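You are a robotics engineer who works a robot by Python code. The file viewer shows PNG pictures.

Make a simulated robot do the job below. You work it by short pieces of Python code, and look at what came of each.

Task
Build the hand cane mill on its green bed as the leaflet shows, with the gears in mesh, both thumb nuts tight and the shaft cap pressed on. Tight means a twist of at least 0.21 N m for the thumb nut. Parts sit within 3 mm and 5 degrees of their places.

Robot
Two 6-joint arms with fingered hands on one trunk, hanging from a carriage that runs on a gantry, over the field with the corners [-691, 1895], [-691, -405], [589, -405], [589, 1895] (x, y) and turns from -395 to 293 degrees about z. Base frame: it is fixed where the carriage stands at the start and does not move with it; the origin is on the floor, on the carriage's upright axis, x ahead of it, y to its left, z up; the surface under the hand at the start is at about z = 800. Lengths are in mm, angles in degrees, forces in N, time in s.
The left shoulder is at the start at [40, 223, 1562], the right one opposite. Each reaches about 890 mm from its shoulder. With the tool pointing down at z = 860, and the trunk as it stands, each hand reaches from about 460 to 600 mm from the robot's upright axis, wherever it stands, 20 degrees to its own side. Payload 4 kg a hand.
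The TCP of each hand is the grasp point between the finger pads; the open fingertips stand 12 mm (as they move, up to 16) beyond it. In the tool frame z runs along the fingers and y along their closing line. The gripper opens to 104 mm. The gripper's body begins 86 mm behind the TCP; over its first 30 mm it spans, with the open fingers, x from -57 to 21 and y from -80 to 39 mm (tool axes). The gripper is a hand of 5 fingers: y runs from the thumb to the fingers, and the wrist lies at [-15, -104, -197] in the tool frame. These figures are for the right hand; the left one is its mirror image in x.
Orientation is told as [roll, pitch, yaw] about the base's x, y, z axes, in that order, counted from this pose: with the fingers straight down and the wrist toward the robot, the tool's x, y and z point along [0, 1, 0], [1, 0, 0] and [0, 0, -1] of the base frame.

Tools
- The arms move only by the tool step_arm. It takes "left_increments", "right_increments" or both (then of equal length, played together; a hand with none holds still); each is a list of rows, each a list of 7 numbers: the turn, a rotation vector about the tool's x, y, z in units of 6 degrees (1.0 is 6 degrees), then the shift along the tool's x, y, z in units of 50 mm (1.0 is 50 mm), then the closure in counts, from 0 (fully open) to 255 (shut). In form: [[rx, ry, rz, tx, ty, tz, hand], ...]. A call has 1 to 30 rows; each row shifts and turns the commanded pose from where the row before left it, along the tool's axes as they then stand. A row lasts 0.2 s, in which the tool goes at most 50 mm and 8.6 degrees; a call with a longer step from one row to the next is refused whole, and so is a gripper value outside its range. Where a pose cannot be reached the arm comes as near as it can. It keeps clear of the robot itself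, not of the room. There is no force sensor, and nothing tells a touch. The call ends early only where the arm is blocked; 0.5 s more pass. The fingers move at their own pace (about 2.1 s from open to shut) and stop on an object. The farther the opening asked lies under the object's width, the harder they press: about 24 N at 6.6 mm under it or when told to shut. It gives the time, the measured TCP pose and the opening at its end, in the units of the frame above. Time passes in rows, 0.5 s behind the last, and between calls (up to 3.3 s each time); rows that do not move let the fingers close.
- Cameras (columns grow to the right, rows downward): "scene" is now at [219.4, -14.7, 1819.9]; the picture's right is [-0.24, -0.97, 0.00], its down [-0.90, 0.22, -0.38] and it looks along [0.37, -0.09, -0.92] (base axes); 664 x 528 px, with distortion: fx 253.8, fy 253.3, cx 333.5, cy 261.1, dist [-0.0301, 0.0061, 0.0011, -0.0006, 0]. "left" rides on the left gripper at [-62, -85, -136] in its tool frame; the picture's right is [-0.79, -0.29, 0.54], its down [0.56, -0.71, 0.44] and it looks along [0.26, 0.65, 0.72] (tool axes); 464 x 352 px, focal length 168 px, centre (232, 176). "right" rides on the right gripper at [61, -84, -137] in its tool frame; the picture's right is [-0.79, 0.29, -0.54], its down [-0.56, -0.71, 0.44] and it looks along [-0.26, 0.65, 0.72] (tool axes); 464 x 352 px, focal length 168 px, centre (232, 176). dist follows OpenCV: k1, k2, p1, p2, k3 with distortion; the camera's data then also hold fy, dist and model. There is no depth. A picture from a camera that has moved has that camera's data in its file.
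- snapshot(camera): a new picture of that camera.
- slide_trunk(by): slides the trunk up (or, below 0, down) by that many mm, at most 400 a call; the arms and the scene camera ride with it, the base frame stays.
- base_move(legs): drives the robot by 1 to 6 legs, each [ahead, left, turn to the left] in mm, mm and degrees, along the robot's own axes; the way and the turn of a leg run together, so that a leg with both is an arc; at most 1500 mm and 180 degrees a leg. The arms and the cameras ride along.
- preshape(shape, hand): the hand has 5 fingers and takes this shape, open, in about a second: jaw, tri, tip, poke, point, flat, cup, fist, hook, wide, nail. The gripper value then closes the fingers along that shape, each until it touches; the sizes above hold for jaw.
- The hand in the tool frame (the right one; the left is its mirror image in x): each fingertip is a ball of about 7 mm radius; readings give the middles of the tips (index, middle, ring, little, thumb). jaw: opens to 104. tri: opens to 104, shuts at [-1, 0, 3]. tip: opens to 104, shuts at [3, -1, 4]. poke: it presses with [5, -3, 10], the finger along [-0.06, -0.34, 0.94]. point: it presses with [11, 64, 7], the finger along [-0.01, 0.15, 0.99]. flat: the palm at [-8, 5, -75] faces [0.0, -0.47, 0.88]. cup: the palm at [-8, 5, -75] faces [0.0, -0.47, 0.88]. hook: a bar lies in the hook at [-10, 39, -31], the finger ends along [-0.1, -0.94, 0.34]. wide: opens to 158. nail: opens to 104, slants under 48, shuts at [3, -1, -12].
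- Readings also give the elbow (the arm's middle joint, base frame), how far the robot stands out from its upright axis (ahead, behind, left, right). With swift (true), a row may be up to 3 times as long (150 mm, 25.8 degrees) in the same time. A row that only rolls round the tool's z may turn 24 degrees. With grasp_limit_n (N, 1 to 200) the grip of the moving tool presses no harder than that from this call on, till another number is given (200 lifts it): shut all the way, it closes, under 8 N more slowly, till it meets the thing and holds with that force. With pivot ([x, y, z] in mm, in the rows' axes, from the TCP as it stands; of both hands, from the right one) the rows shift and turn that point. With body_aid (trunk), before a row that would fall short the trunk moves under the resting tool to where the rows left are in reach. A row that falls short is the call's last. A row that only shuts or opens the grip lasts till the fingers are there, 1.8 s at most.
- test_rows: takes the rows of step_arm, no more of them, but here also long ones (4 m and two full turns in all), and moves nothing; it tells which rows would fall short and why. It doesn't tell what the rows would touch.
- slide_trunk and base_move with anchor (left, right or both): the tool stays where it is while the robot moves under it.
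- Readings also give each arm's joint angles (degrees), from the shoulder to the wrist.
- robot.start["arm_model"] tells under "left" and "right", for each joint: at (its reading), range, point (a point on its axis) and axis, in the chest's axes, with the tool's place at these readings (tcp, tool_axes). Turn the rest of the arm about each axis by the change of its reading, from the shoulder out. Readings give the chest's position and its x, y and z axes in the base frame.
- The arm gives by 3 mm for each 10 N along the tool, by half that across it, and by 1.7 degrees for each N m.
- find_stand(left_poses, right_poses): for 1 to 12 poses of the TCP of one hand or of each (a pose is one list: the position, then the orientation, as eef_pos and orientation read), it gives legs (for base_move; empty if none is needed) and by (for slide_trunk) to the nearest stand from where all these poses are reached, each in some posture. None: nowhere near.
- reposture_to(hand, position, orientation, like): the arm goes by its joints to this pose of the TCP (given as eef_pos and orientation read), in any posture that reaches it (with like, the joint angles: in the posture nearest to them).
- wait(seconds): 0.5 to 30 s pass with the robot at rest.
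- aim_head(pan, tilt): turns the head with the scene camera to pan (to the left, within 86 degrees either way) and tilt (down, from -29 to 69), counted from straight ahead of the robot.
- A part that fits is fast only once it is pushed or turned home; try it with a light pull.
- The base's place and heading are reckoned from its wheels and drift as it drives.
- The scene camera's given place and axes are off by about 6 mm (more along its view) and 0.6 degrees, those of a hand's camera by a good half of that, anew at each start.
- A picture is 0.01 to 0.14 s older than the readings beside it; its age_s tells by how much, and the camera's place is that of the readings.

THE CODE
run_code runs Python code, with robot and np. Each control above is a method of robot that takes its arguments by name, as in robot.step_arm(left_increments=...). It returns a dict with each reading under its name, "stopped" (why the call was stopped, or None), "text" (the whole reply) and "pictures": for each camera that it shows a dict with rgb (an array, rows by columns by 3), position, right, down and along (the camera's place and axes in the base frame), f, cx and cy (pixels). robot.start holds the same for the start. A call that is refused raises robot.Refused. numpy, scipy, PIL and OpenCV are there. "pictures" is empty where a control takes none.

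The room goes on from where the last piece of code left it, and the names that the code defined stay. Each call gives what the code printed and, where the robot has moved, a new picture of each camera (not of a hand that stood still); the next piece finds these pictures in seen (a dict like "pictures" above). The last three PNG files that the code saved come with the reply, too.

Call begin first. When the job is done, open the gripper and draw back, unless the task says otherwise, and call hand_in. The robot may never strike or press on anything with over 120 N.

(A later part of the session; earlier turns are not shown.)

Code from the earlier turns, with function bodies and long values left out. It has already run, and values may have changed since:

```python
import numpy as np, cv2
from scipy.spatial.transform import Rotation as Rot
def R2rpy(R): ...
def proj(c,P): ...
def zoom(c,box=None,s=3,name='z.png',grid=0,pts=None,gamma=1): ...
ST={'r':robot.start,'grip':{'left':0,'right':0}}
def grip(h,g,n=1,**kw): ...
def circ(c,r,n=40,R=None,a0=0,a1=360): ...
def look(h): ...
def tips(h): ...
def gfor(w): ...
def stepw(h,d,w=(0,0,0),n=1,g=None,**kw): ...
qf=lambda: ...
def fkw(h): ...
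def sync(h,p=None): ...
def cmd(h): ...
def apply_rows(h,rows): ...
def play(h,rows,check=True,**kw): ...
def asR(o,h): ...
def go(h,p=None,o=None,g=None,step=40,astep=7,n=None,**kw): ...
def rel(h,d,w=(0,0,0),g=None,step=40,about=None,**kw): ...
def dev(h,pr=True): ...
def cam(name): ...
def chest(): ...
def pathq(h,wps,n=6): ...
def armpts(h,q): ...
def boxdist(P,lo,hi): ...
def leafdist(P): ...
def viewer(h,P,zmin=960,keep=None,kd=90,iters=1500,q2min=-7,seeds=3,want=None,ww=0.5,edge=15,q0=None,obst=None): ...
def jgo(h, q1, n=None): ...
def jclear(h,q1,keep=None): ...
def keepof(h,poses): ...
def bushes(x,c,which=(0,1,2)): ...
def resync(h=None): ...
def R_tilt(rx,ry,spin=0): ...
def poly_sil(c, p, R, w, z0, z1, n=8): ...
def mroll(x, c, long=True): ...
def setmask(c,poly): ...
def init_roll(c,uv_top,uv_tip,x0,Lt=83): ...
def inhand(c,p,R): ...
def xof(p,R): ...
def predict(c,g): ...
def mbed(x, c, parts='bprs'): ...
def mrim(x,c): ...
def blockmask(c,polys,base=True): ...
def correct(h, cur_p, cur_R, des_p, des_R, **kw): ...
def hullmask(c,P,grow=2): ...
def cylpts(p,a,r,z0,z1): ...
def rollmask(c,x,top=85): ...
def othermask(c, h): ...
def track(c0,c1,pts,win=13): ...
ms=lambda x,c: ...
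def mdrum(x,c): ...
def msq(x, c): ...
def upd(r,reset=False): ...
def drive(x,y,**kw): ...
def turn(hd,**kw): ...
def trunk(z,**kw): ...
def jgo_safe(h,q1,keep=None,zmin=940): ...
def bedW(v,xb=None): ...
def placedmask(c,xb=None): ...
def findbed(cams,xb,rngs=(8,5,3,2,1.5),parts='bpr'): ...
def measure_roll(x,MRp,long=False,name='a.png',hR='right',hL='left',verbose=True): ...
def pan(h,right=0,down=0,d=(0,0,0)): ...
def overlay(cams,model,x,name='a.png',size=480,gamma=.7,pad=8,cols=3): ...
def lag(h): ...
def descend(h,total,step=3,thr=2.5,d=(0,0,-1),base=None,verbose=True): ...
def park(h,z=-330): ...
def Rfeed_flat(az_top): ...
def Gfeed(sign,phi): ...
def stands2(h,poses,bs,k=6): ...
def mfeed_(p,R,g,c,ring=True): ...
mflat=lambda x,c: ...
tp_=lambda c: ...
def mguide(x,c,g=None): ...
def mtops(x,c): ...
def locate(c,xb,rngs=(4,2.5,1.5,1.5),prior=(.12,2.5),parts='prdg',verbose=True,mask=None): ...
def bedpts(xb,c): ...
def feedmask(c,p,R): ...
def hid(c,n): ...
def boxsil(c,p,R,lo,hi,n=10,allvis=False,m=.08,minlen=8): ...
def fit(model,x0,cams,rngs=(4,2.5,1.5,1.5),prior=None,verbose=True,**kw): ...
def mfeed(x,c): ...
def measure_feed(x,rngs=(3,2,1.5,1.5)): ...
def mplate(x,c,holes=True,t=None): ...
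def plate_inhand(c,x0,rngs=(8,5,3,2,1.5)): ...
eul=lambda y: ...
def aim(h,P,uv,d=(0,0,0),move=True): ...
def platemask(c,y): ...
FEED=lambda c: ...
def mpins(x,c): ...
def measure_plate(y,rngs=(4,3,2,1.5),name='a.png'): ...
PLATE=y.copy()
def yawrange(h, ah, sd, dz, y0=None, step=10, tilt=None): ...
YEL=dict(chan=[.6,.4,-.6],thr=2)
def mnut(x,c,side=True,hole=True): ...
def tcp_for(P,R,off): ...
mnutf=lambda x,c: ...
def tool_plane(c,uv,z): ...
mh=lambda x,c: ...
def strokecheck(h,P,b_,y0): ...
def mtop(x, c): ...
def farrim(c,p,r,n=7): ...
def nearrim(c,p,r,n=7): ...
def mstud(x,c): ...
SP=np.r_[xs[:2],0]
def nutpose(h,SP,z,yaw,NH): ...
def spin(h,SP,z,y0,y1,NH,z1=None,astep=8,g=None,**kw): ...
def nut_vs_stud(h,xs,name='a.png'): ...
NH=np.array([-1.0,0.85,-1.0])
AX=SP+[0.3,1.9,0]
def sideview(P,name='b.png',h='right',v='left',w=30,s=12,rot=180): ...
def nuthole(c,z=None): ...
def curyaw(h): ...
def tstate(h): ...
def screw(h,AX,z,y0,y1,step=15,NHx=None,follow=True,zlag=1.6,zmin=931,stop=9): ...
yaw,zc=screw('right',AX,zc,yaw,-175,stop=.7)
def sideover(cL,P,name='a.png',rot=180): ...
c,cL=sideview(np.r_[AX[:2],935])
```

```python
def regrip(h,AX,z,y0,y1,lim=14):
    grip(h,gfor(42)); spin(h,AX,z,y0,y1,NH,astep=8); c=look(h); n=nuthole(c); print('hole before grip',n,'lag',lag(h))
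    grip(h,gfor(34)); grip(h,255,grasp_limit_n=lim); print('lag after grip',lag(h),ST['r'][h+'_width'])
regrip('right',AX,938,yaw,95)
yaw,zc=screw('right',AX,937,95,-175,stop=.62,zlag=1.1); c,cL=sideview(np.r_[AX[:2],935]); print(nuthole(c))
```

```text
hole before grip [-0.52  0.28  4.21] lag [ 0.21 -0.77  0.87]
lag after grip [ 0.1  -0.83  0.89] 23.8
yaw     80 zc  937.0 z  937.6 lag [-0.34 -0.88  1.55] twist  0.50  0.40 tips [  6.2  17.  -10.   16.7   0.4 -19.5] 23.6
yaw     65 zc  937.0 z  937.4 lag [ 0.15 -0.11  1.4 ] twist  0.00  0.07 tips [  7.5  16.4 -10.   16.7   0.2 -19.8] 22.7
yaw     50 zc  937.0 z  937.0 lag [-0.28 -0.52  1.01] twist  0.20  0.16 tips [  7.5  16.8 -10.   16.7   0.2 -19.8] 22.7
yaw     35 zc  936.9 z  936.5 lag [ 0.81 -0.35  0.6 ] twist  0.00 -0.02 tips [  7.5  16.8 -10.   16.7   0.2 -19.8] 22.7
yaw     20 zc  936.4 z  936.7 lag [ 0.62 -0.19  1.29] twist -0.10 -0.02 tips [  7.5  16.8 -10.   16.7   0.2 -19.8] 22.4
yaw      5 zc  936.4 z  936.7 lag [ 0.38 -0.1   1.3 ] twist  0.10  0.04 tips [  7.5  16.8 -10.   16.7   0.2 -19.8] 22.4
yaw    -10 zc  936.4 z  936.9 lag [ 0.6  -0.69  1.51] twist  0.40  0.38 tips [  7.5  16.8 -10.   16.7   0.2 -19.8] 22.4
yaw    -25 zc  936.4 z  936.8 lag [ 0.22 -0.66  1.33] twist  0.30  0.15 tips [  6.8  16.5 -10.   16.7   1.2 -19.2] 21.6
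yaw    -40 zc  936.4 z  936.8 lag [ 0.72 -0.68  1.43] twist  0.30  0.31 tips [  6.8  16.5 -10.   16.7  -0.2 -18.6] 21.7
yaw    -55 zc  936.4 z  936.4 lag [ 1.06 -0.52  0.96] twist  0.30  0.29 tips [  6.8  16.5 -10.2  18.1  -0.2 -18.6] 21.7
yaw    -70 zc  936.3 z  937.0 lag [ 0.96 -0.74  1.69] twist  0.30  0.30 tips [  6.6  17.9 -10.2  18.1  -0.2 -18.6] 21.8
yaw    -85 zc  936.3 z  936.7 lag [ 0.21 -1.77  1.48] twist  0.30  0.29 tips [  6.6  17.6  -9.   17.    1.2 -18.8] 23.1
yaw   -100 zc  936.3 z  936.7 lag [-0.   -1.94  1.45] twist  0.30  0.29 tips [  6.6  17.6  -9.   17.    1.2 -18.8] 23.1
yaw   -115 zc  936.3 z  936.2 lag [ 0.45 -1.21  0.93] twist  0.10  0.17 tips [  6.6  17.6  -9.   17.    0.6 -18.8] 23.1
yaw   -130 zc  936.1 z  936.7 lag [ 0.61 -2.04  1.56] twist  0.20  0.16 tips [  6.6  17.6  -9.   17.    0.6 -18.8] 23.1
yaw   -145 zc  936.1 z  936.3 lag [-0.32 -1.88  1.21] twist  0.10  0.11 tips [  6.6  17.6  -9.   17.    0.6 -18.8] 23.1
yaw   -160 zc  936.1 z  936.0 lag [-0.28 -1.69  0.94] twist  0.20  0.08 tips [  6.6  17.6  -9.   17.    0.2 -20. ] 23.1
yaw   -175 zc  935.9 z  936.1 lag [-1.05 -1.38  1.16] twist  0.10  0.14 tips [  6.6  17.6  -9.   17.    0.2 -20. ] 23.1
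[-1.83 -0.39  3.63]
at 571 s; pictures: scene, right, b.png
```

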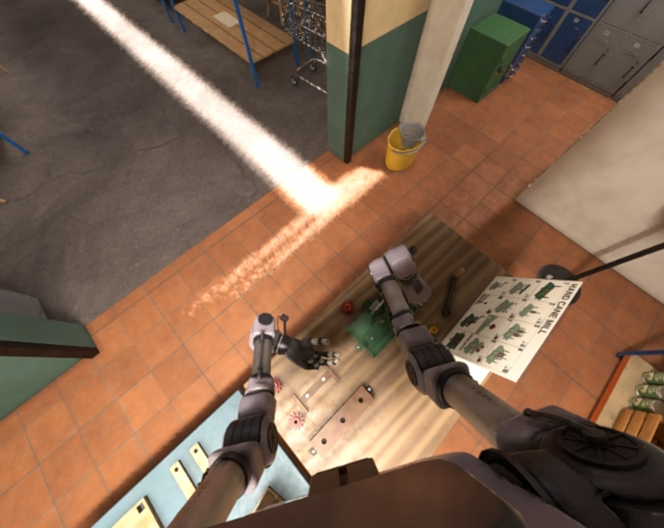

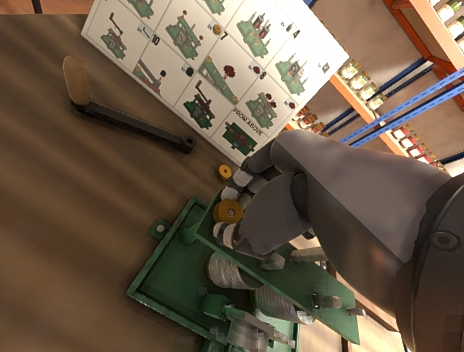

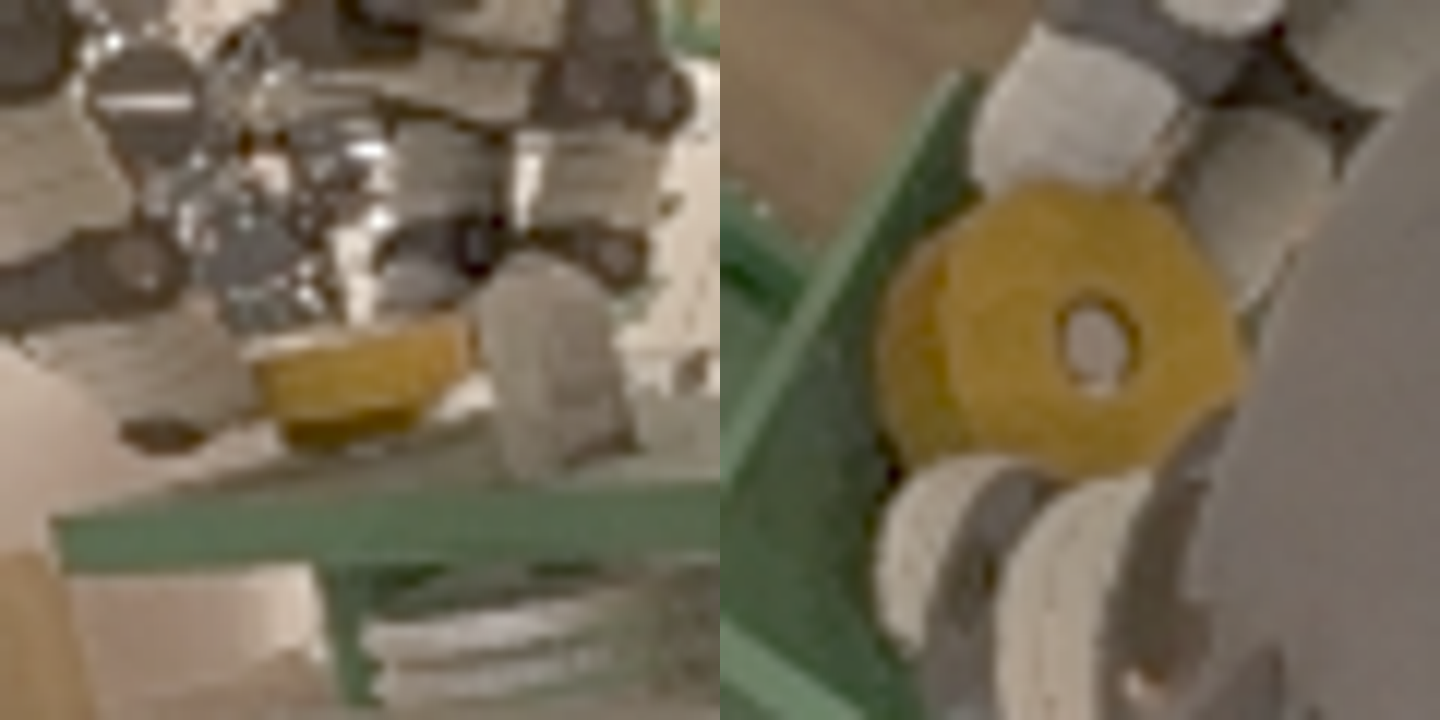

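```python
regrip('right',AX,936.5,yaw,95)
yaw,zc=screw('right',AX,935.8,95,-175,stop=.62,zlag=1.0); c,cL=sideview(np.r_[AX[:2],935]); print(nuthole(c))
```

```text
hole before grip [ 0.32 -0.31  2.98] lag [1.14 0.36 0.54]
lag after grip [1.03 0.44 0.58] 20.0
yaw     80 zc  935.8 z  935.5 lag [0.89 0.13 0.7 ] twist  0.20  0.16 tips [  6.6  17.6  -9.1  14.4  -0.8 -19.7] 19.5
yaw     65 zc  935.5 z  935.1 lag [ 2.   -0.37  0.66] twist  0.00  0.08 tips [  6.8  16.8  -9.7  15.7  -0.8 -19.7] 20.0
yaw     50 zc  935.2 z  935.2 lag [ 1.87 -0.52  1.  ] twist  0.10  0.05 tips [  6.8  16.8  -9.7  15.7  -0.8 -19.7] 19.9
yaw     35 zc  935.2 z  934.8 lag [ 1.92 -1.25  0.69] twist  0.00 -0.06 tips [  6.8  16.8  -9.7  15.7   0.2 -21.2] 19.9
yaw     20 zc  934.8 z  935.7 lag [ 1.43 -1.89  1.87] twist  0.20  0.18 tips [  6.8  16.8  -9.7  15.7  -0.2 -19.8] 19.9
yaw      5 zc  934.8 z  935.9 lag [ 1.44 -1.83  2.02] twist  0.20  0.15 tips [  6.8  16.8  -9.7  15.7  -0.9 -20.3] 19.7
yaw    -10 zc  934.8 z  935.5 lag [ 0.93 -2.54  1.62] twist  0.20  0.21 tips [  6.8  16.8  -9.7  15.7   0.2 -19.6] 19.7
yaw    -25 zc  934.8 z  935.2 lag [ 0.36 -2.19  1.31] twist  0.30  0.29 tips [  6.8  16.8  -9.8  15.8   0.2 -19.6] 20.0
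yaw    -40 zc  934.8 z  935.9 lag [ 0.92 -2.32  2.05] twist  0.20  0.14 tips [  7.   17.2  -9.8  15.1   0.2 -19.6] 19.0
yaw    -55 zc  934.8 z  935.5 lag [-0.1  -1.95  1.7 ] twist  0.20  0.23 tips [  6.6  18.4 -10.5  16.8   0.2 -19.6] 19.1
yaw    -70 zc  934.8 z  935.2 lag [ 0.02 -1.63  1.32] twist  0.10  0.09 tips [  6.6  18.4 -10.5  16.8   0.2 -19.6] 19.1
yaw    -85 zc  934.8 z  935.5 lag [-0.41 -1.99  1.66] twist  0.30  0.29 tips [  6.6  18.4 -10.5  16.8   0.2 -19.6] 18.9
yaw   -100 zc  934.8 z  934.3 lag [-1.   -1.89  0.5 ] twist  0.30  0.35 tips [  7.1  16.5 -10.5  16.8  -0.7 -20.2] 19.9
yaw   -115 zc  934.3 z  934.3 lag [-0.82 -0.97  1.  ] twist  0.20  0.23 tips [  7.5  18.5 -10.5  16.8  -0.2 -19.9] 20.2
yaw   -130 zc  934.3 z  934.4 lag [-0.99 -1.53  1.09] twist  0.20  0.24 tips [  6.6  17.2  -9.5  15.2  -0.2 -19.9] 20.4
yaw   -145 zc  934.3 z  934.4 lag [-1.18 -0.93  1.06] twist  0.20  0.19 tips [  6.6  17.2 -10.2  15.   -0.4 -20.3] 20.6
yaw   -160 zc  934.3 z  934.2 lag [-1.64 -0.2   0.88] twist -0.10  0.15 tips [  7.2  17.5 -10.2  15.   -0.4 -20.3] 20.7
yaw   -175 zc  934.2 z  934.1 lag [-1.23 -0.02  0.89] twist  0.10  0.06 tips [  7.2  17.5 -10.2  15.    0.  -19.5] 21.3
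[-0.16  1.34  3.03]
at 602 s; pictures: scene, b.png
```

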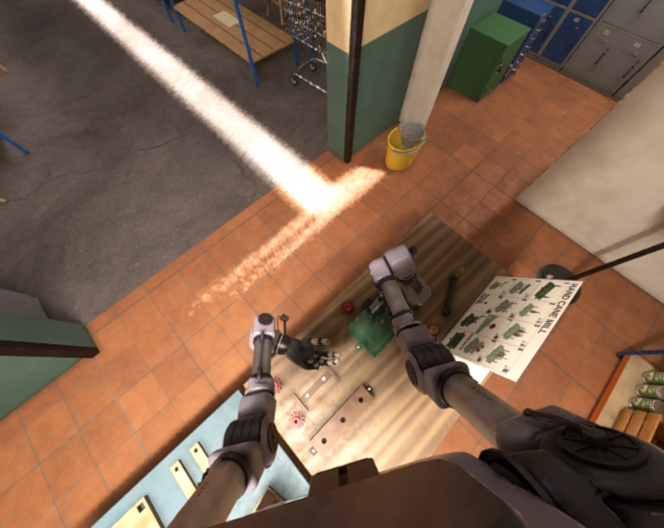

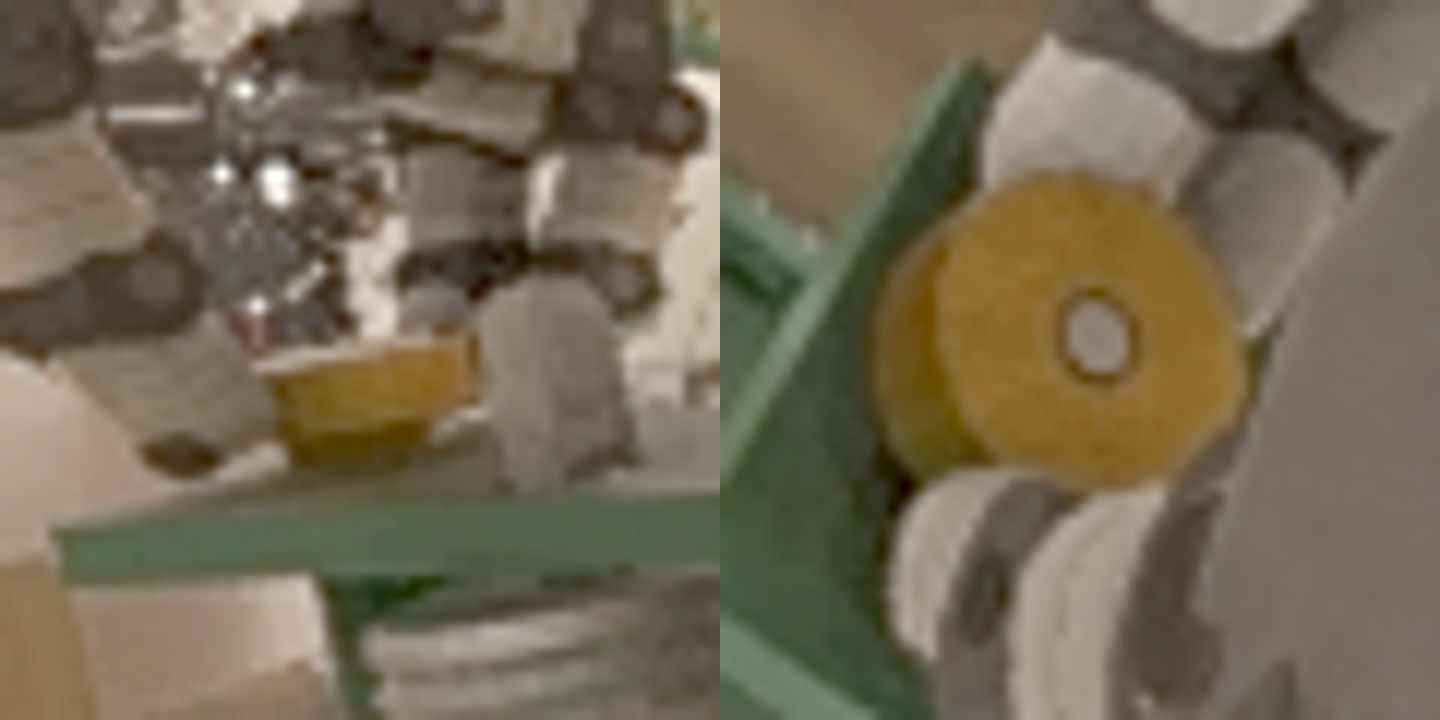

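```python
NH=np.array([-0.5,0.3,-1.0]); AX=AX+[0.8,-0.2,0]
regrip('right',AX,936,yaw,95)
yaw,zc=screw('right',AX,935.3,95,-175,stop=.62,zlag=0.6); c,cL=sideview(np.r_[AX[:2],935]); print(nuthole(c))
```

```text
hole before grip [ 0.66 -1.1   3.69] lag [1.85 0.67 0.9 ]
lag after grip [1.82 0.67 0.83] 21.5
yaw     80 zc  935.3 z  935.7 lag [1.9  0.01 1.41] twist  0.20  0.15 tips [  6.5  16.8  -9.5  14.4  -0.7 -22. ] 19.3
yaw     65 zc  935.3 z  935.6 lag [1.64 0.45 1.26] twist  0.10  0.09 tips [  6.8  15.5 -10.2  14.6  -0.6 -20.6] 18.7
yaw     50 zc  935.3 z  935.1 lag [ 1.84 -0.7   0.76] twist  0.20  0.19 tips [  6.6  17.2 -10.2  14.6  -1.9 -22. ] 18.6
yaw     35 zc  935.3 z  935.2 lag [ 1.71 -0.82  0.88] twist  0.30  0.21 tips [  7.2  16.3 -10.2  14.6  -1.5 -21.2] 18.4
yaw     20 zc  935.3 z  935.3 lag [ 1.54 -2.17  1.05] twist  0.20  0.07 tips [  6.5  17.3 -10.2  14.6  -0.3 -21. ] 19.5
yaw      5 zc  935.3 z  935.5 lag [ 1.25 -2.28  1.19] twist -0.10 -0.10 tips [  6.5  17.3 -10.2  14.6  -0.3 -21. ] 19.6
yaw    -10 zc  935.3 z  935.3 lag [ 0.7  -1.94  1.02] twist -0.10 -0.15 tips [  6.5  17.3  -9.8  14.2  -0.3 -21. ] 19.5
yaw    -25 zc  935.3 z  935.2 lag [ 0.56 -1.78  0.93] twist  0.30  0.18 tips [  6.5  17.3  -9.8  15.6  -0.3 -21. ] 19.1
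yaw    -40 zc  935.3 z  935.0 lag [-0.16 -2.55  0.73] twist  0.10  0.10 tips [  6.5  17.3  -9.8  15.6  -0.3 -21. ] 19.1
yaw    -55 zc  935.3 z  935.3 lag [-1.1  -2.09  0.97] twist  0.20  0.19 tips [  6.5  17.3  -9.8  15.6  -0.2 -20.6] 19.1
yaw    -70 zc  935.3 z  935.1 lag [-1.23 -1.83  0.79] twist  0.10  0.03 tips [  6.5  17.3  -9.8  15.6  -0.4 -19.5] 19.9
yaw    -85 zc  935.3 z  935.2 lag [-1.36 -1.3   0.89] twist  0.00  0.07 tips [  7.   18.3  -9.8  15.6  -0.4 -19.5] 20.0
yaw   -100 zc  935.3 z  934.9 lag [-1.5  -1.04  0.65] twist  0.10 -0.03 tips [  7.   18.3  -9.8  15.6   0.1 -20.4] 19.7
yaw   -115 zc  935.3 z  934.6 lag [-1.61 -0.84  0.25] twist  0.30  0.24 tips [  7.   18.3  -9.8  15.6   0.1 -20.4] 20.1
yaw   -130 zc  935.0 z  934.1 lag [-2.19  0.14  0.13] twist -0.10  0.03 tips [  7.   18.3  -9.8  15.6   1.4 -19.9] 20.2
yaw   -145 zc  934.5 z  934.2 lag [-1.91 -0.49  0.68] twist -0.20 -0.10 tips [  7.   18.3  -9.8  15.6  -0.2 -20.2] 20.4
yaw   -160 zc  934.5 z  934.4 lag [-1.13 -0.31  0.93] twist  0.00  0.02 tips [  7.   18.3  -9.8  15.6  -0.2 -20.2] 20.4
yaw   -175 zc  934.5 z  934.5 lag [-0.88  0.01  1.  ] twist -0.00  0.11 tips [  7.   18.3  -9.8  15.6  -0.2 -20.2] 20.3
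[-0.4   1.12  3.3 ]
at 631 s; pictures: scene, b.png
```

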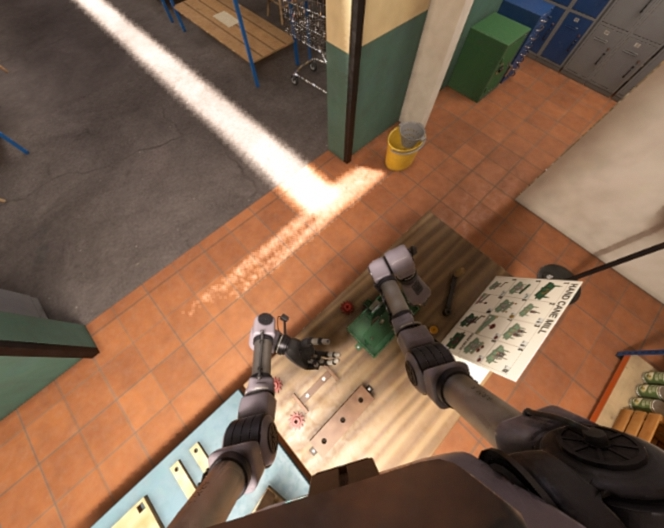

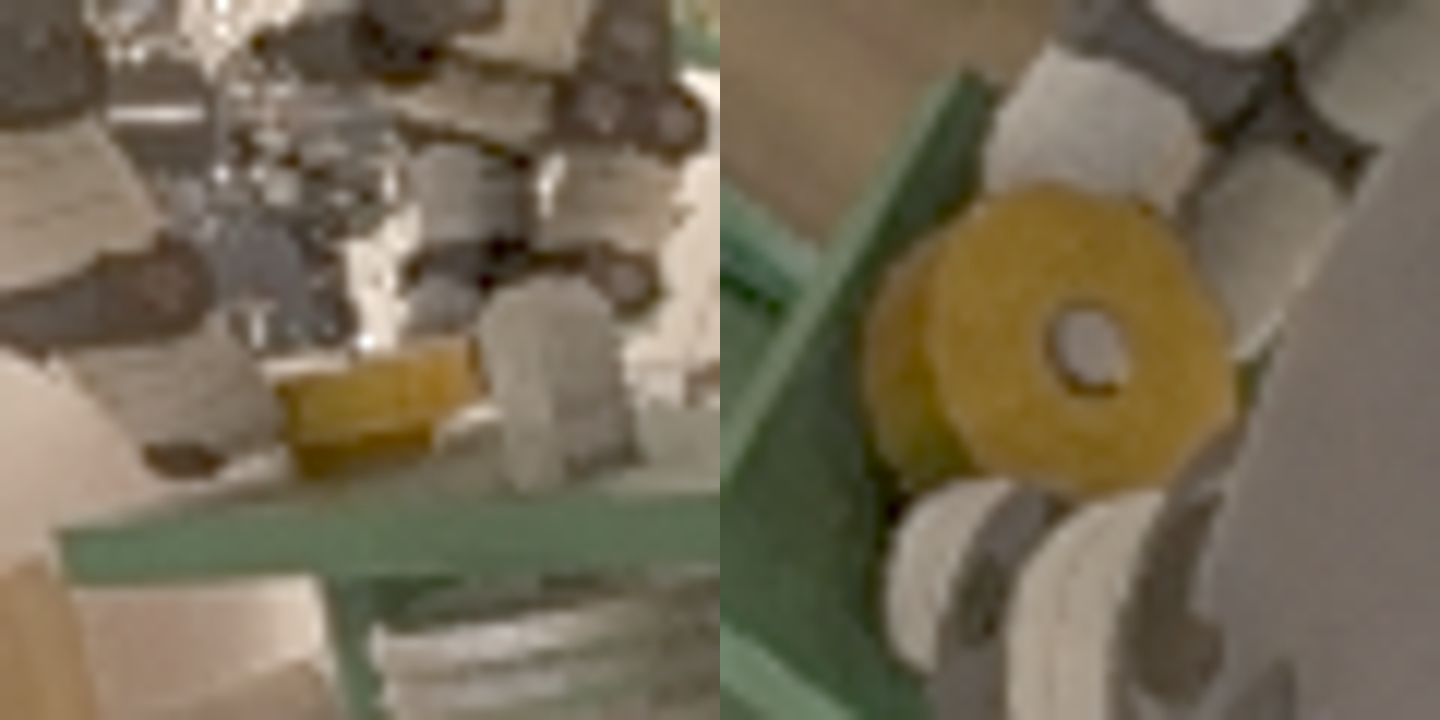

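```python
LV=[cL]
regrip('right',AX,935.2,yaw,95)
yaw,zc=screw('right',AX,934.5,95,-175,stop=.62,zlag=0.5); c,cL=sideview(np.r_[AX[:2],935]); LV.append(cL); print(nuthole(c))
```

```text
hole before grip [ 0.33 -1.59  2.95] lag [-0.03  1.17  1.12]
lag after grip [0.2  1.6  1.79] 21.2
yaw     80 zc  934.5 z  934.6 lag [0.99 1.09 1.07] twist -0.20 -0.13 tips [  7.2  15.5 -10.8  13.9  -0.7 -21.7] 19.9
yaw     65 zc  934.5 z  935.1 lag [1.75 0.34 1.58] twist -0.20 -0.13 tips [  7.1  16.3  -9.9  13.2  -0.7 -21.7] 18.1
yaw     50 zc  934.5 z  934.8 lag [ 1.06 -0.45  1.27] twist -0.00 -0.03 tips [  6.7  15.   -9.6  13.9  -0.7 -21.7] 17.6
yaw     35 zc  934.5 z  934.8 lag [ 1.33 -0.61  1.26] twist  0.20  0.25 tips [  6.7  15.   -9.6  13.9  -0.7 -21.7] 17.6
yaw     20 zc  934.5 z  934.8 lag [ 0.8  -0.87  1.33] twist  0.00  0.05 tips [  6.7  15.   -9.6  13.9  -0.7 -21.7] 17.7
yaw      5 zc  934.5 z  934.7 lag [ 1.05 -1.3   1.18] twist  0.40  0.41 tips [  6.7  15.   -9.6  13.9  -0.7 -21.7] 19.1
yaw    -10 zc  934.5 z  934.8 lag [ 1.47 -0.5   1.35] twist  0.50  0.45 tips [  6.7  15.   -9.8  16.5   1.6 -21.3] 19.5
yaw    -25 zc  934.5 z  935.0 lag [2.   0.55 1.51] twist  0.70  0.71 tips [  6.6  13.7  -9.8  16.5  -0.8 -20.3] 18.1
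[-3.83  0.26  3.63]
at 651 s; pictures: scene, right, b.png
```

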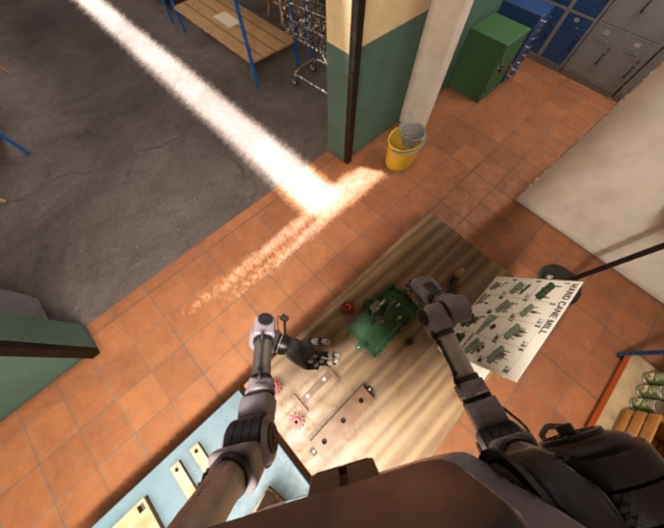

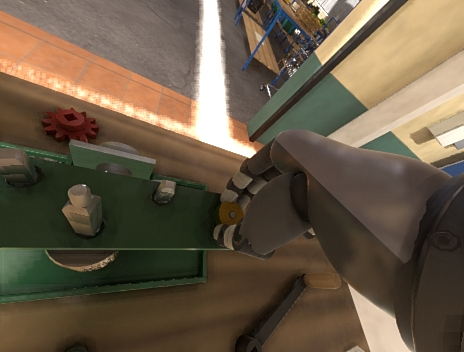

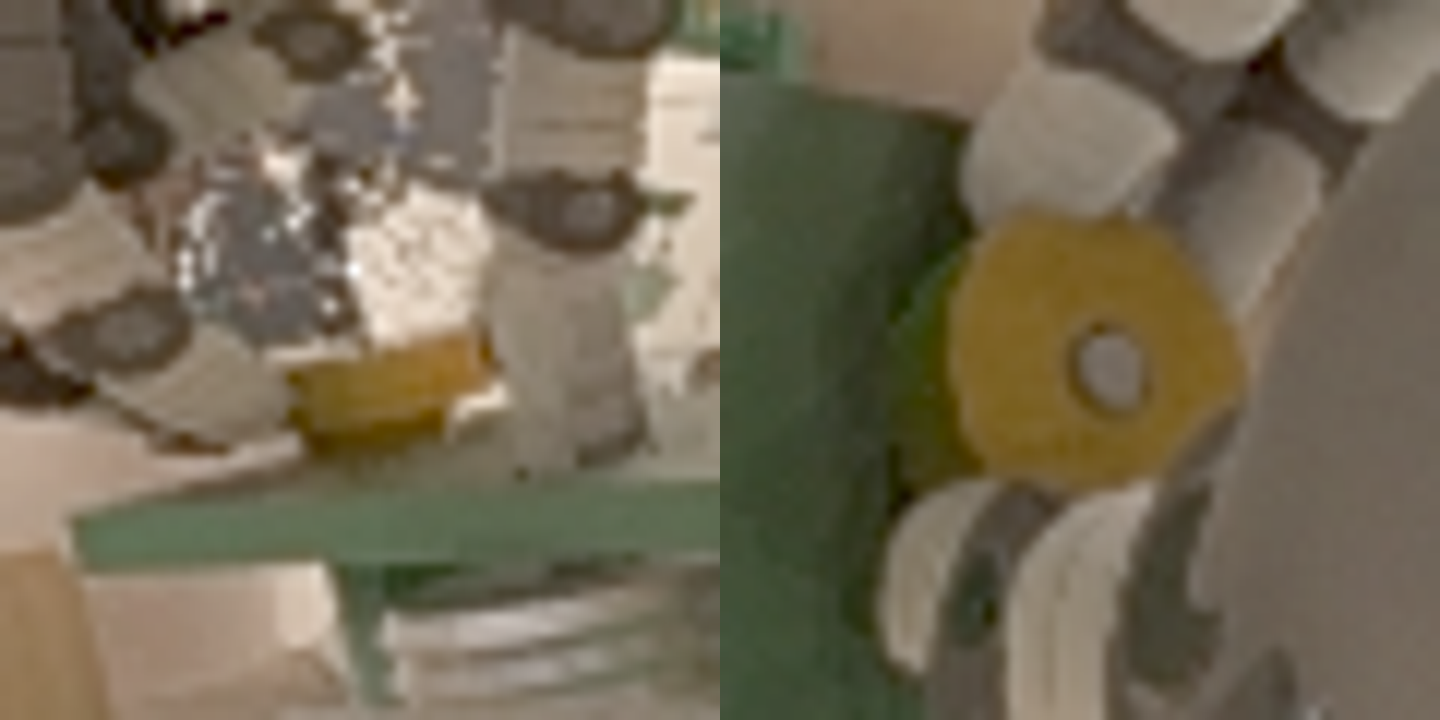

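```python
yaw,zc=screw('right',AX,zc,yaw,yaw-15,step=5,stop=1.0,follow=False); c0_=look('right'); s0=tstate('right'); print(nuthole(c0_))
grip('right',gfor(42)); c1_=look('right'); s1=tstate('right'); print('twist held',s0['tw'],s0['twf'],'released',s1['tw'],s1['twf'],s0['lag'],s1['lag'])
c,cL=sideview(np.r_[AX[:2],935]); print(nuthole(c))
```

```text
yaw    -30 zc  934.5 z  934.7 lag [1.88 0.77 1.21] twist  0.30  0.35 tips [  6.6  13.7  -9.8  16.5  -0.8 -20.3] 18.1
yaw    -35 zc  934.5 z  934.2 lag [2.18 1.13 0.61] twist  0.20  0.20 tips [  6.5  13.   -9.9  17.1   4.4 -19.5] 19.6
yaw    -40 zc  934.5 z  934.2 lag [2.91 1.88 0.7 ] twist  0.30  0.25 tips [  6.5  13.   -9.9  17.1   0.9 -19.4] 19.6
[-0.88  3.75  4.16]
twist held 0.20026129169209592 0.19065334551129504 released 0.10027229035530104 0.040229571184563565 [2.91 1.73 0.75] [0.38 0.34 0.21]
[-2.97  3.33  3.48]
at 657 s; pictures: scene, right, b.png
```

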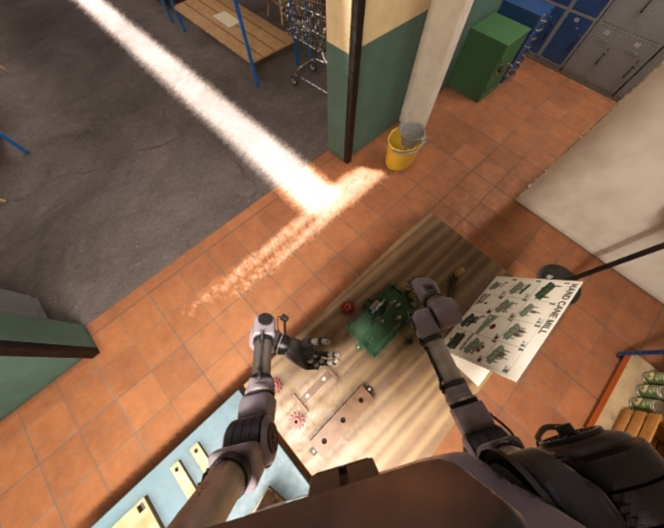

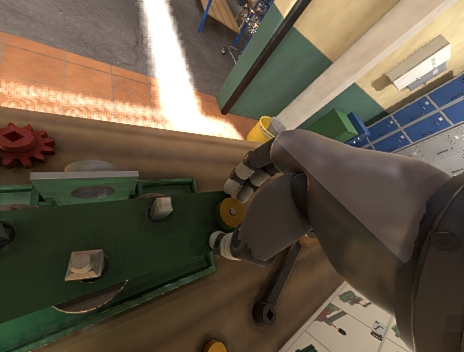

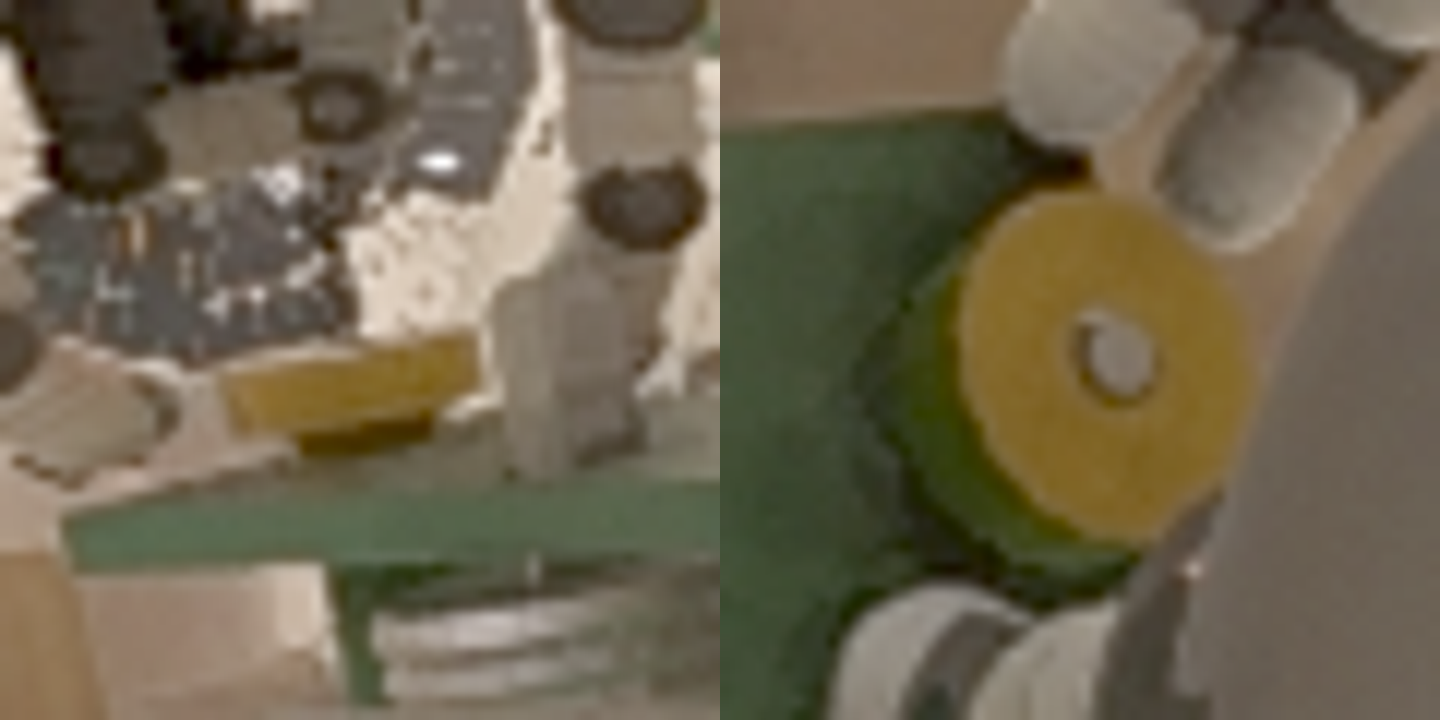

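```python
def nutfit(c,z=None,verbose=False,name=None):
    # nut top circle, hand open
    p,R=c['tcp']; cm=setmask(dict(c),[[(245,208),(250,198),(262,184),(464,100),(464,352),(200,352),(205,234),(226,232),(238,222)]])
    x0=np.r_[SP[:2],p[2]+1 if z is None else z]
    x=fit(lambda x,c:circ(x[:3],15.0,48),x0,[cm],rngs=(4,3,2,1.5),prior=[4,4,3 if z is None else .2],verbose=verbose,**YEL)
    if name: overlay([c],lambda x,c:circ(x[:3],15.0,48),x,name,size=600,gamma=.55)
    return x,R.T@(x-p)
NV=[]
for y1 in(-100,-170,0,80):
    spin('right',AX,936,yaw,y1,NH); yaw=y1; c=look('right'); NV.append(c); x,ih=nutfit(c,verbose=True); print(y1,x,ih,lag('right'))
nutfit(c,name='a.png')
```

```text
fit [ 709.43 -432.31  939.74] sd [0.4  0.44 0.85] n [29] med 0.25
-100 [ 709.43 -432.31  939.74] [ 0.67  0.62 -3.64] [-0.28 -0.25  1.06]
fit [ 708.57 -432.56  937.22] sd [0.33 0.18 0.5 ] n [47] med 0.09
-170 [ 708.57 -432.56  937.22] [ 1.34  0.92 -0.51] [-1.46  0.5   0.96]
fit [ 709.45 -432.75  936.57] sd [0.48 0.29 0.78] n [33] med 0.1
0 [ 709.45 -432.75  936.57] [-2.52  0.71 -0.35] [-0.55  0.71  0.6 ]
fit [ 708.53 -433.5   936.57] sd [0.43 0.54 0.91] n [30] med 0.09
80 [ 708.53 -433.5   936.57] [-0.73 -2.08 -1.76] [-1.64  0.71 -0.25]
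at 670 s; pictures: scene, right, a.png
```

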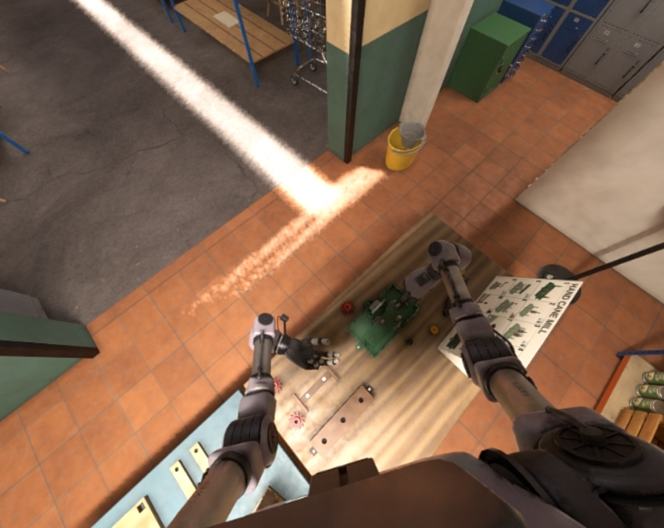

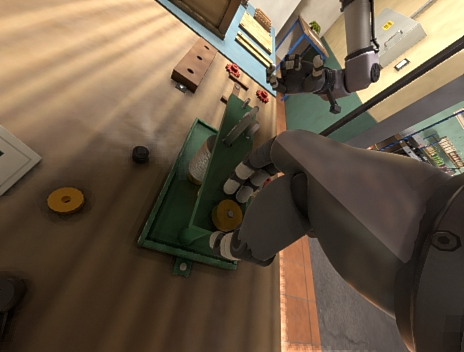

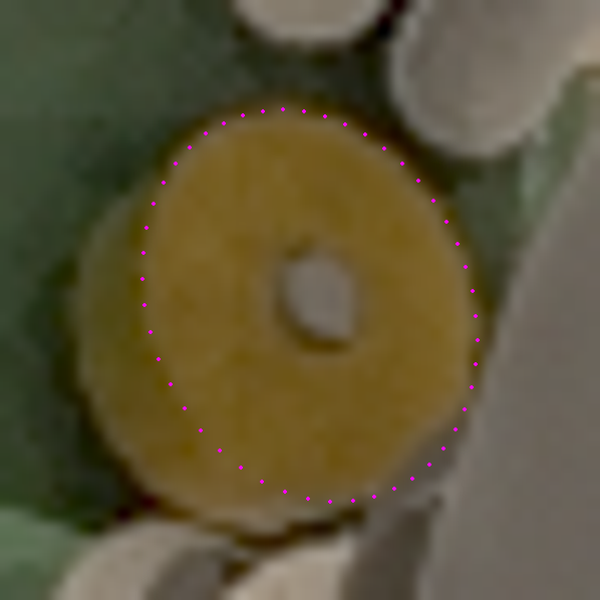

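```python
AX=np.array([710.0,-433.2,0]); NH=np.array([-0.9,0.9,-1.0])
spin('right',AX,936.8,yaw,88,NH); spin('right',AX,936.8,88,80,NH); yaw=80; c=look('right'); print(nutfit(c,936.7)); 
base=tstate('right'); print(base['lag'],base['tw'],base['twf'])
grip('right',gfor(34)); grip('right',255,grasp_limit_n=200); s=tstate('right'); print(s['lag'],s['tw'],s['twf'],s['T'],ST['r']['right_width'])
def tighten(h,AX,z,y0,n,step=3,stop=1.2):
    y=y0; out=[]
    for i in range(n):
        spin(h,AX,z,y,y-step,NH); y-=step; s=tstate(h); R=cmd(h)[1]; out.append((s['tw']+s['twf'])/2)
        print(f"yaw {y:6.0f} lag(tool)",R.T@(s['lag']-base['lag']),f"twist {s['tw']:5.2f} {s['twf']:5.2f} tips",s['T'][:,:2].ravel(),ST['r'][h+'_width'])
        if out[-1]>stop: break
    return y,out
yaw,o=tighten('right',AX,936.8,yaw,10); c,cL=sideview(np.r_[AX[:2],935]); print(nuthole(c))
```

```text
(array([ 710.02, -432.11,  936.78]), array([-1.58,  1.15,  0.28]))
[-1.59  0.67  0.04] 0.0003490658503885621 0.03136281973993157
[-0.64  0.66  0.04] 0.10034886277241421 0.06491293448656395 [[  7.1  18.    3.5]
 [-10.2  16.2   3.1]
 [ -0.8 -17.8   2.5]] 21.5
yaw     77 lag(tool) [-1.06 -0.2  -0.06] twist  0.30  0.28 tips [  7.3  17.9 -10.2  16.2  -1.2 -19.1] 21.4
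yaw     74 lag(tool) [-0.43  0.79 -0.1 ] twist  0.30  0.42 tips [  6.9  16.8 -10.2  16.2  -2.5 -19.1] 21.4
yaw     71 lag(tool) [-1.52  0.43 -0.23] twist  0.40  0.27 tips [  6.9  16.8 -10.2  16.2  -2.5 -19.1] 20.8
yaw     68 lag(tool) [-1.56  0.52 -0.12] twist  0.70  0.69 tips [  6.9  16.8 -10.2  16.2  -2.5 -19.1] 20.8
yaw     65 lag(tool) [-1.22 -0.24 -0.53] twist  0.60  0.65 tips [  6.9  16.8 -10.2  16.2  -2.1 -19. ] 20.4
yaw     62 lag(tool) [-1.01 -0.09 -0.19] twist  0.50  0.59 tips [  6.9  16.8 -10.2  16.2  -0.9 -18.2] 20.4
yaw     59 lag(tool) [-1.65  0.03 -0.2 ] twist  0.80  0.85 tips [  6.9  16.8 -10.2  16.2  -0.9 -18.2] 20.4
yaw     56 lag(tool) [-1.36  0.11 -0.42] twist  0.70  0.70 tips [  6.9  16.8 -10.2  16.2  -0.9 -18.2] 20.4
yaw     53 lag(tool) [-1.14  0.28 -0.03] twist  0.80  0.81 tips [  6.9  16.8 -10.2  16.1   0.  -18.6] 20.9
yaw     50 lag(tool) [-2.24  0.06 -0.41] twist  0.70  0.78 tips [  6.9  16.8 -10.2  16.1   0.  -18.6] 20.9
[-0.02  1.34  3.11]
at 681 s; pictures: scene, right, b.png
```

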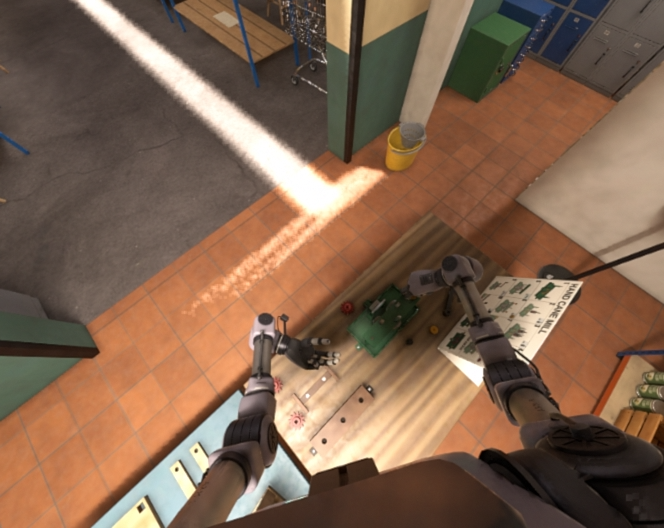

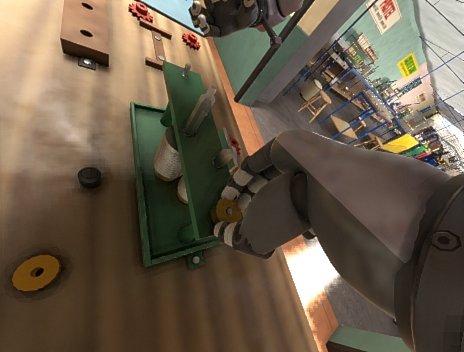

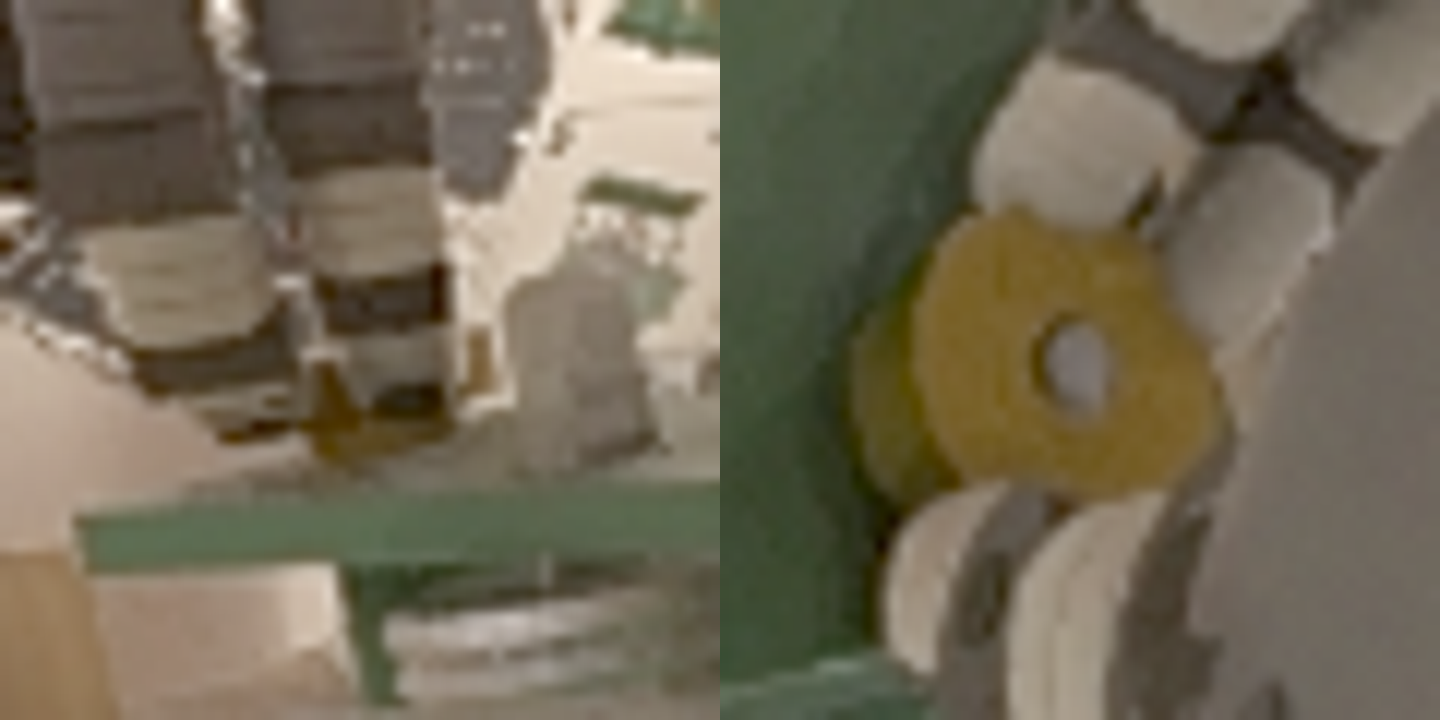

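```python
yaw,o=tighten('right',AX,936.8,yaw,4,stop=1.05); s0=tstate('right')
grip('right',gfor(42)); look('right'); s1=tstate('right'); print('held',s0['tw'],s0['twf'],'released',s1['tw'],s1['twf'])
spin('right',AX,936.8,yaw,68,NH); yaw,o2=tighten('right',AX,936.8,68,10); print('mean held',np.mean(o),'mean open',np.mean(o2))
```

```text
yaw     47 lag(tool) [-0.33  0.44 -0.05] twist  0.60  0.64 tips [  7.5  16.2 -10.   17.3   6.8 -18.2] 20.6
yaw     44 lag(tool) [0.2  0.52 0.43] twist  0.30  0.19 tips [  7.5  16.2 -10.   17.3   4.5 -18.4] 20.7
yaw     41 lag(tool) [0.58 1.   0.18] twist  0.60  0.63 tips [  7.5  16.2 -10.4  18.6   2.6 -17.9] 20.8
yaw     38 lag(tool) [ 1.3   0.89 -0.17] twist  0.40  0.31 tips [  7.5  16.2 -10.4  18.6   0.8 -17.1] 20.9
held 0.4013055446198011 0.3095746259152126 released 0.0003394235718622811 0.042412121332636867
yaw     65 lag(tool) [-1.18  1.   -1.2 ] twist  0.20  0.17 tips [  8.2  28.1 -10.1  27.9  -0.4 -29. ] 43.5
yaw     62 lag(tool) [-1.17  1.25 -1.25] twist  0.20  0.24 tips [  8.2  28.1 -10.1  27.9  -0.4 -29. ] 43.5
yaw     59 lag(tool) [-0.96  0.96 -1.21] twist  0.30  0.19 tips [  8.2  28.1 -10.1  27.9  -0.4 -29. ] 43.5
yaw     56 lag(tool) [-0.97 -0.65 -0.42] twist  0.10  0.08 tips [  8.2  28.1 -10.1  27.9  -0.4 -29. ] 43.5
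yaw     53 lag(tool) [-1.17 -0.61 -0.27] twist -0.00 -0.00 tips [  8.2  28.1 -10.1  27.9  -0.4 -29. ] 43.5
yaw     50 lag(tool) [-1.28 -0.16 -0.39] twist -0.10 -0.00 tips [  8.2  28.1 -10.1  27.9  -0.4 -29. ] 43.5
yaw     47 lag(tool) [-1.19  0.18 -0.41] twist  0.10  0.02 tips [  8.2  28.1 -10.1  27.9  -0.4 -29. ] 43.5
yaw     44 lag(tool) [-1.35  0.23 -0.55] twist  0.10  0.10 tips [  8.2  28.1 -10.1  27.9  -0.4 -29. ] 43.5
yaw     41 lag(tool) [-0.91  0.42 -0.98] twist  0.10  0.04 tips [  8.2  28.1 -10.1  27.9  -0.4 -29. ] 43.5
yaw     38 lag(tool) [-2.14  0.57 -0.64] twist  0.00 -0.04 tips [  8.2  28.1 -10.1  27.9  -0.4 -29. ] 43.5
mean held 0.45950975082792284 mean open 0.09007576381450183
at 693 s; pictures: scene, right
```

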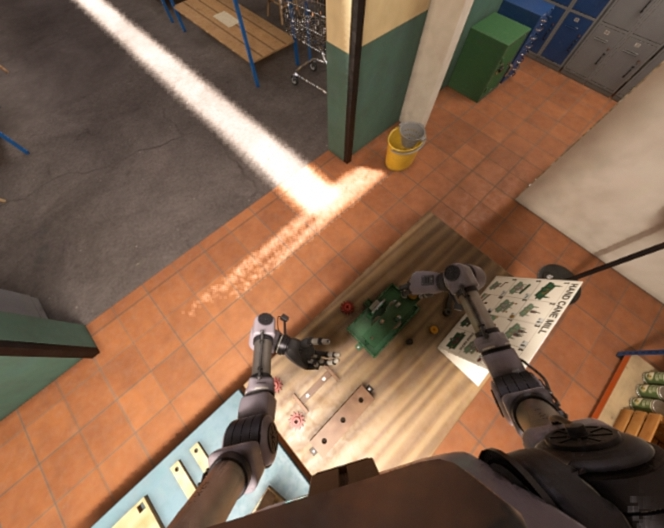

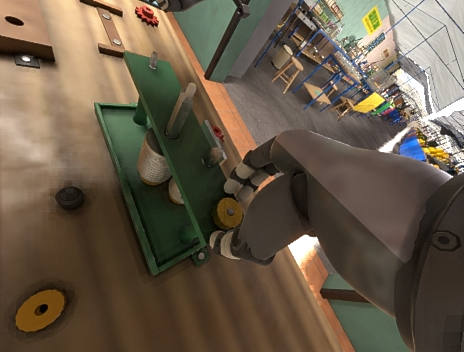

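```python
c=look('right'); print(nutfit(c,936.7)); base=tstate('right')
grip('right',gfor(34)); grip('right',255,grasp_limit_n=200); s=tstate('right'); print(s['lag']-base['lag'],s['tw'],s['twf'])
yaw,o=tighten('right',AX,936.8,yaw,7,stop=1.05)
grip('right',gfor(44)); look('right'); s1=tstate('right'); print('released',s1['tw'],s1['twf'])
rel('right',[0,0,70],step=20); c,cL=sideview(np.r_[AX[:2],930])
```

```text
(array([ 709.63, -432.41,  936.78]), array([-0.47,  1.85,  0.07]))
[-1.5  -1.11 -0.96] 8.726646259630424e-05 0.025076890418709835
yaw     35 lag(tool) [ 0.43 -1.51  0.66] twist -0.00  0.12 tips [  7.2  17.8 -10.1  18.2  -0.9 -15.8] 20.7
yaw     32 lag(tool) [-0.03 -0.29  0.49] twist  0.20  0.20 tips [  7.2  17.8 -10.1  18.2  -1.  -17.7] 21.4
yaw     29 lag(tool) [ 0.13 -0.85  0.34] twist  0.40  0.55 tips [  7.2  17.8 -10.1  18.2  -2.7 -18.1] 20.5
yaw     26 lag(tool) [ 0.6  -0.78  0.7 ] twist  0.20  0.22 tips [  7.1  16.8 -10.1  18.2  -2.6 -17.9] 20.0
yaw     23 lag(tool) [ 0.69 -0.23  0.82] twist  0.70  0.73 tips [  7.1  16.8 -10.1  18.2  -2.6 -17.9] 20.1
yaw     20 lag(tool) [ 0.7  -0.7   0.57] twist  0.80  0.72 tips [  7.1  16.8 -10.1  18.2  -1.9 -18.6] 20.1
yaw     17 lag(tool) [ 0.82 -0.82  0.46] twist  1.10  0.99 tips [  7.1  16.8 -10.1  18.2  -0.1 -17.7] 20.1
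released 0.19998903440642724 0.2364584834768838
at 704 s; pictures: scene, right, b.png
```

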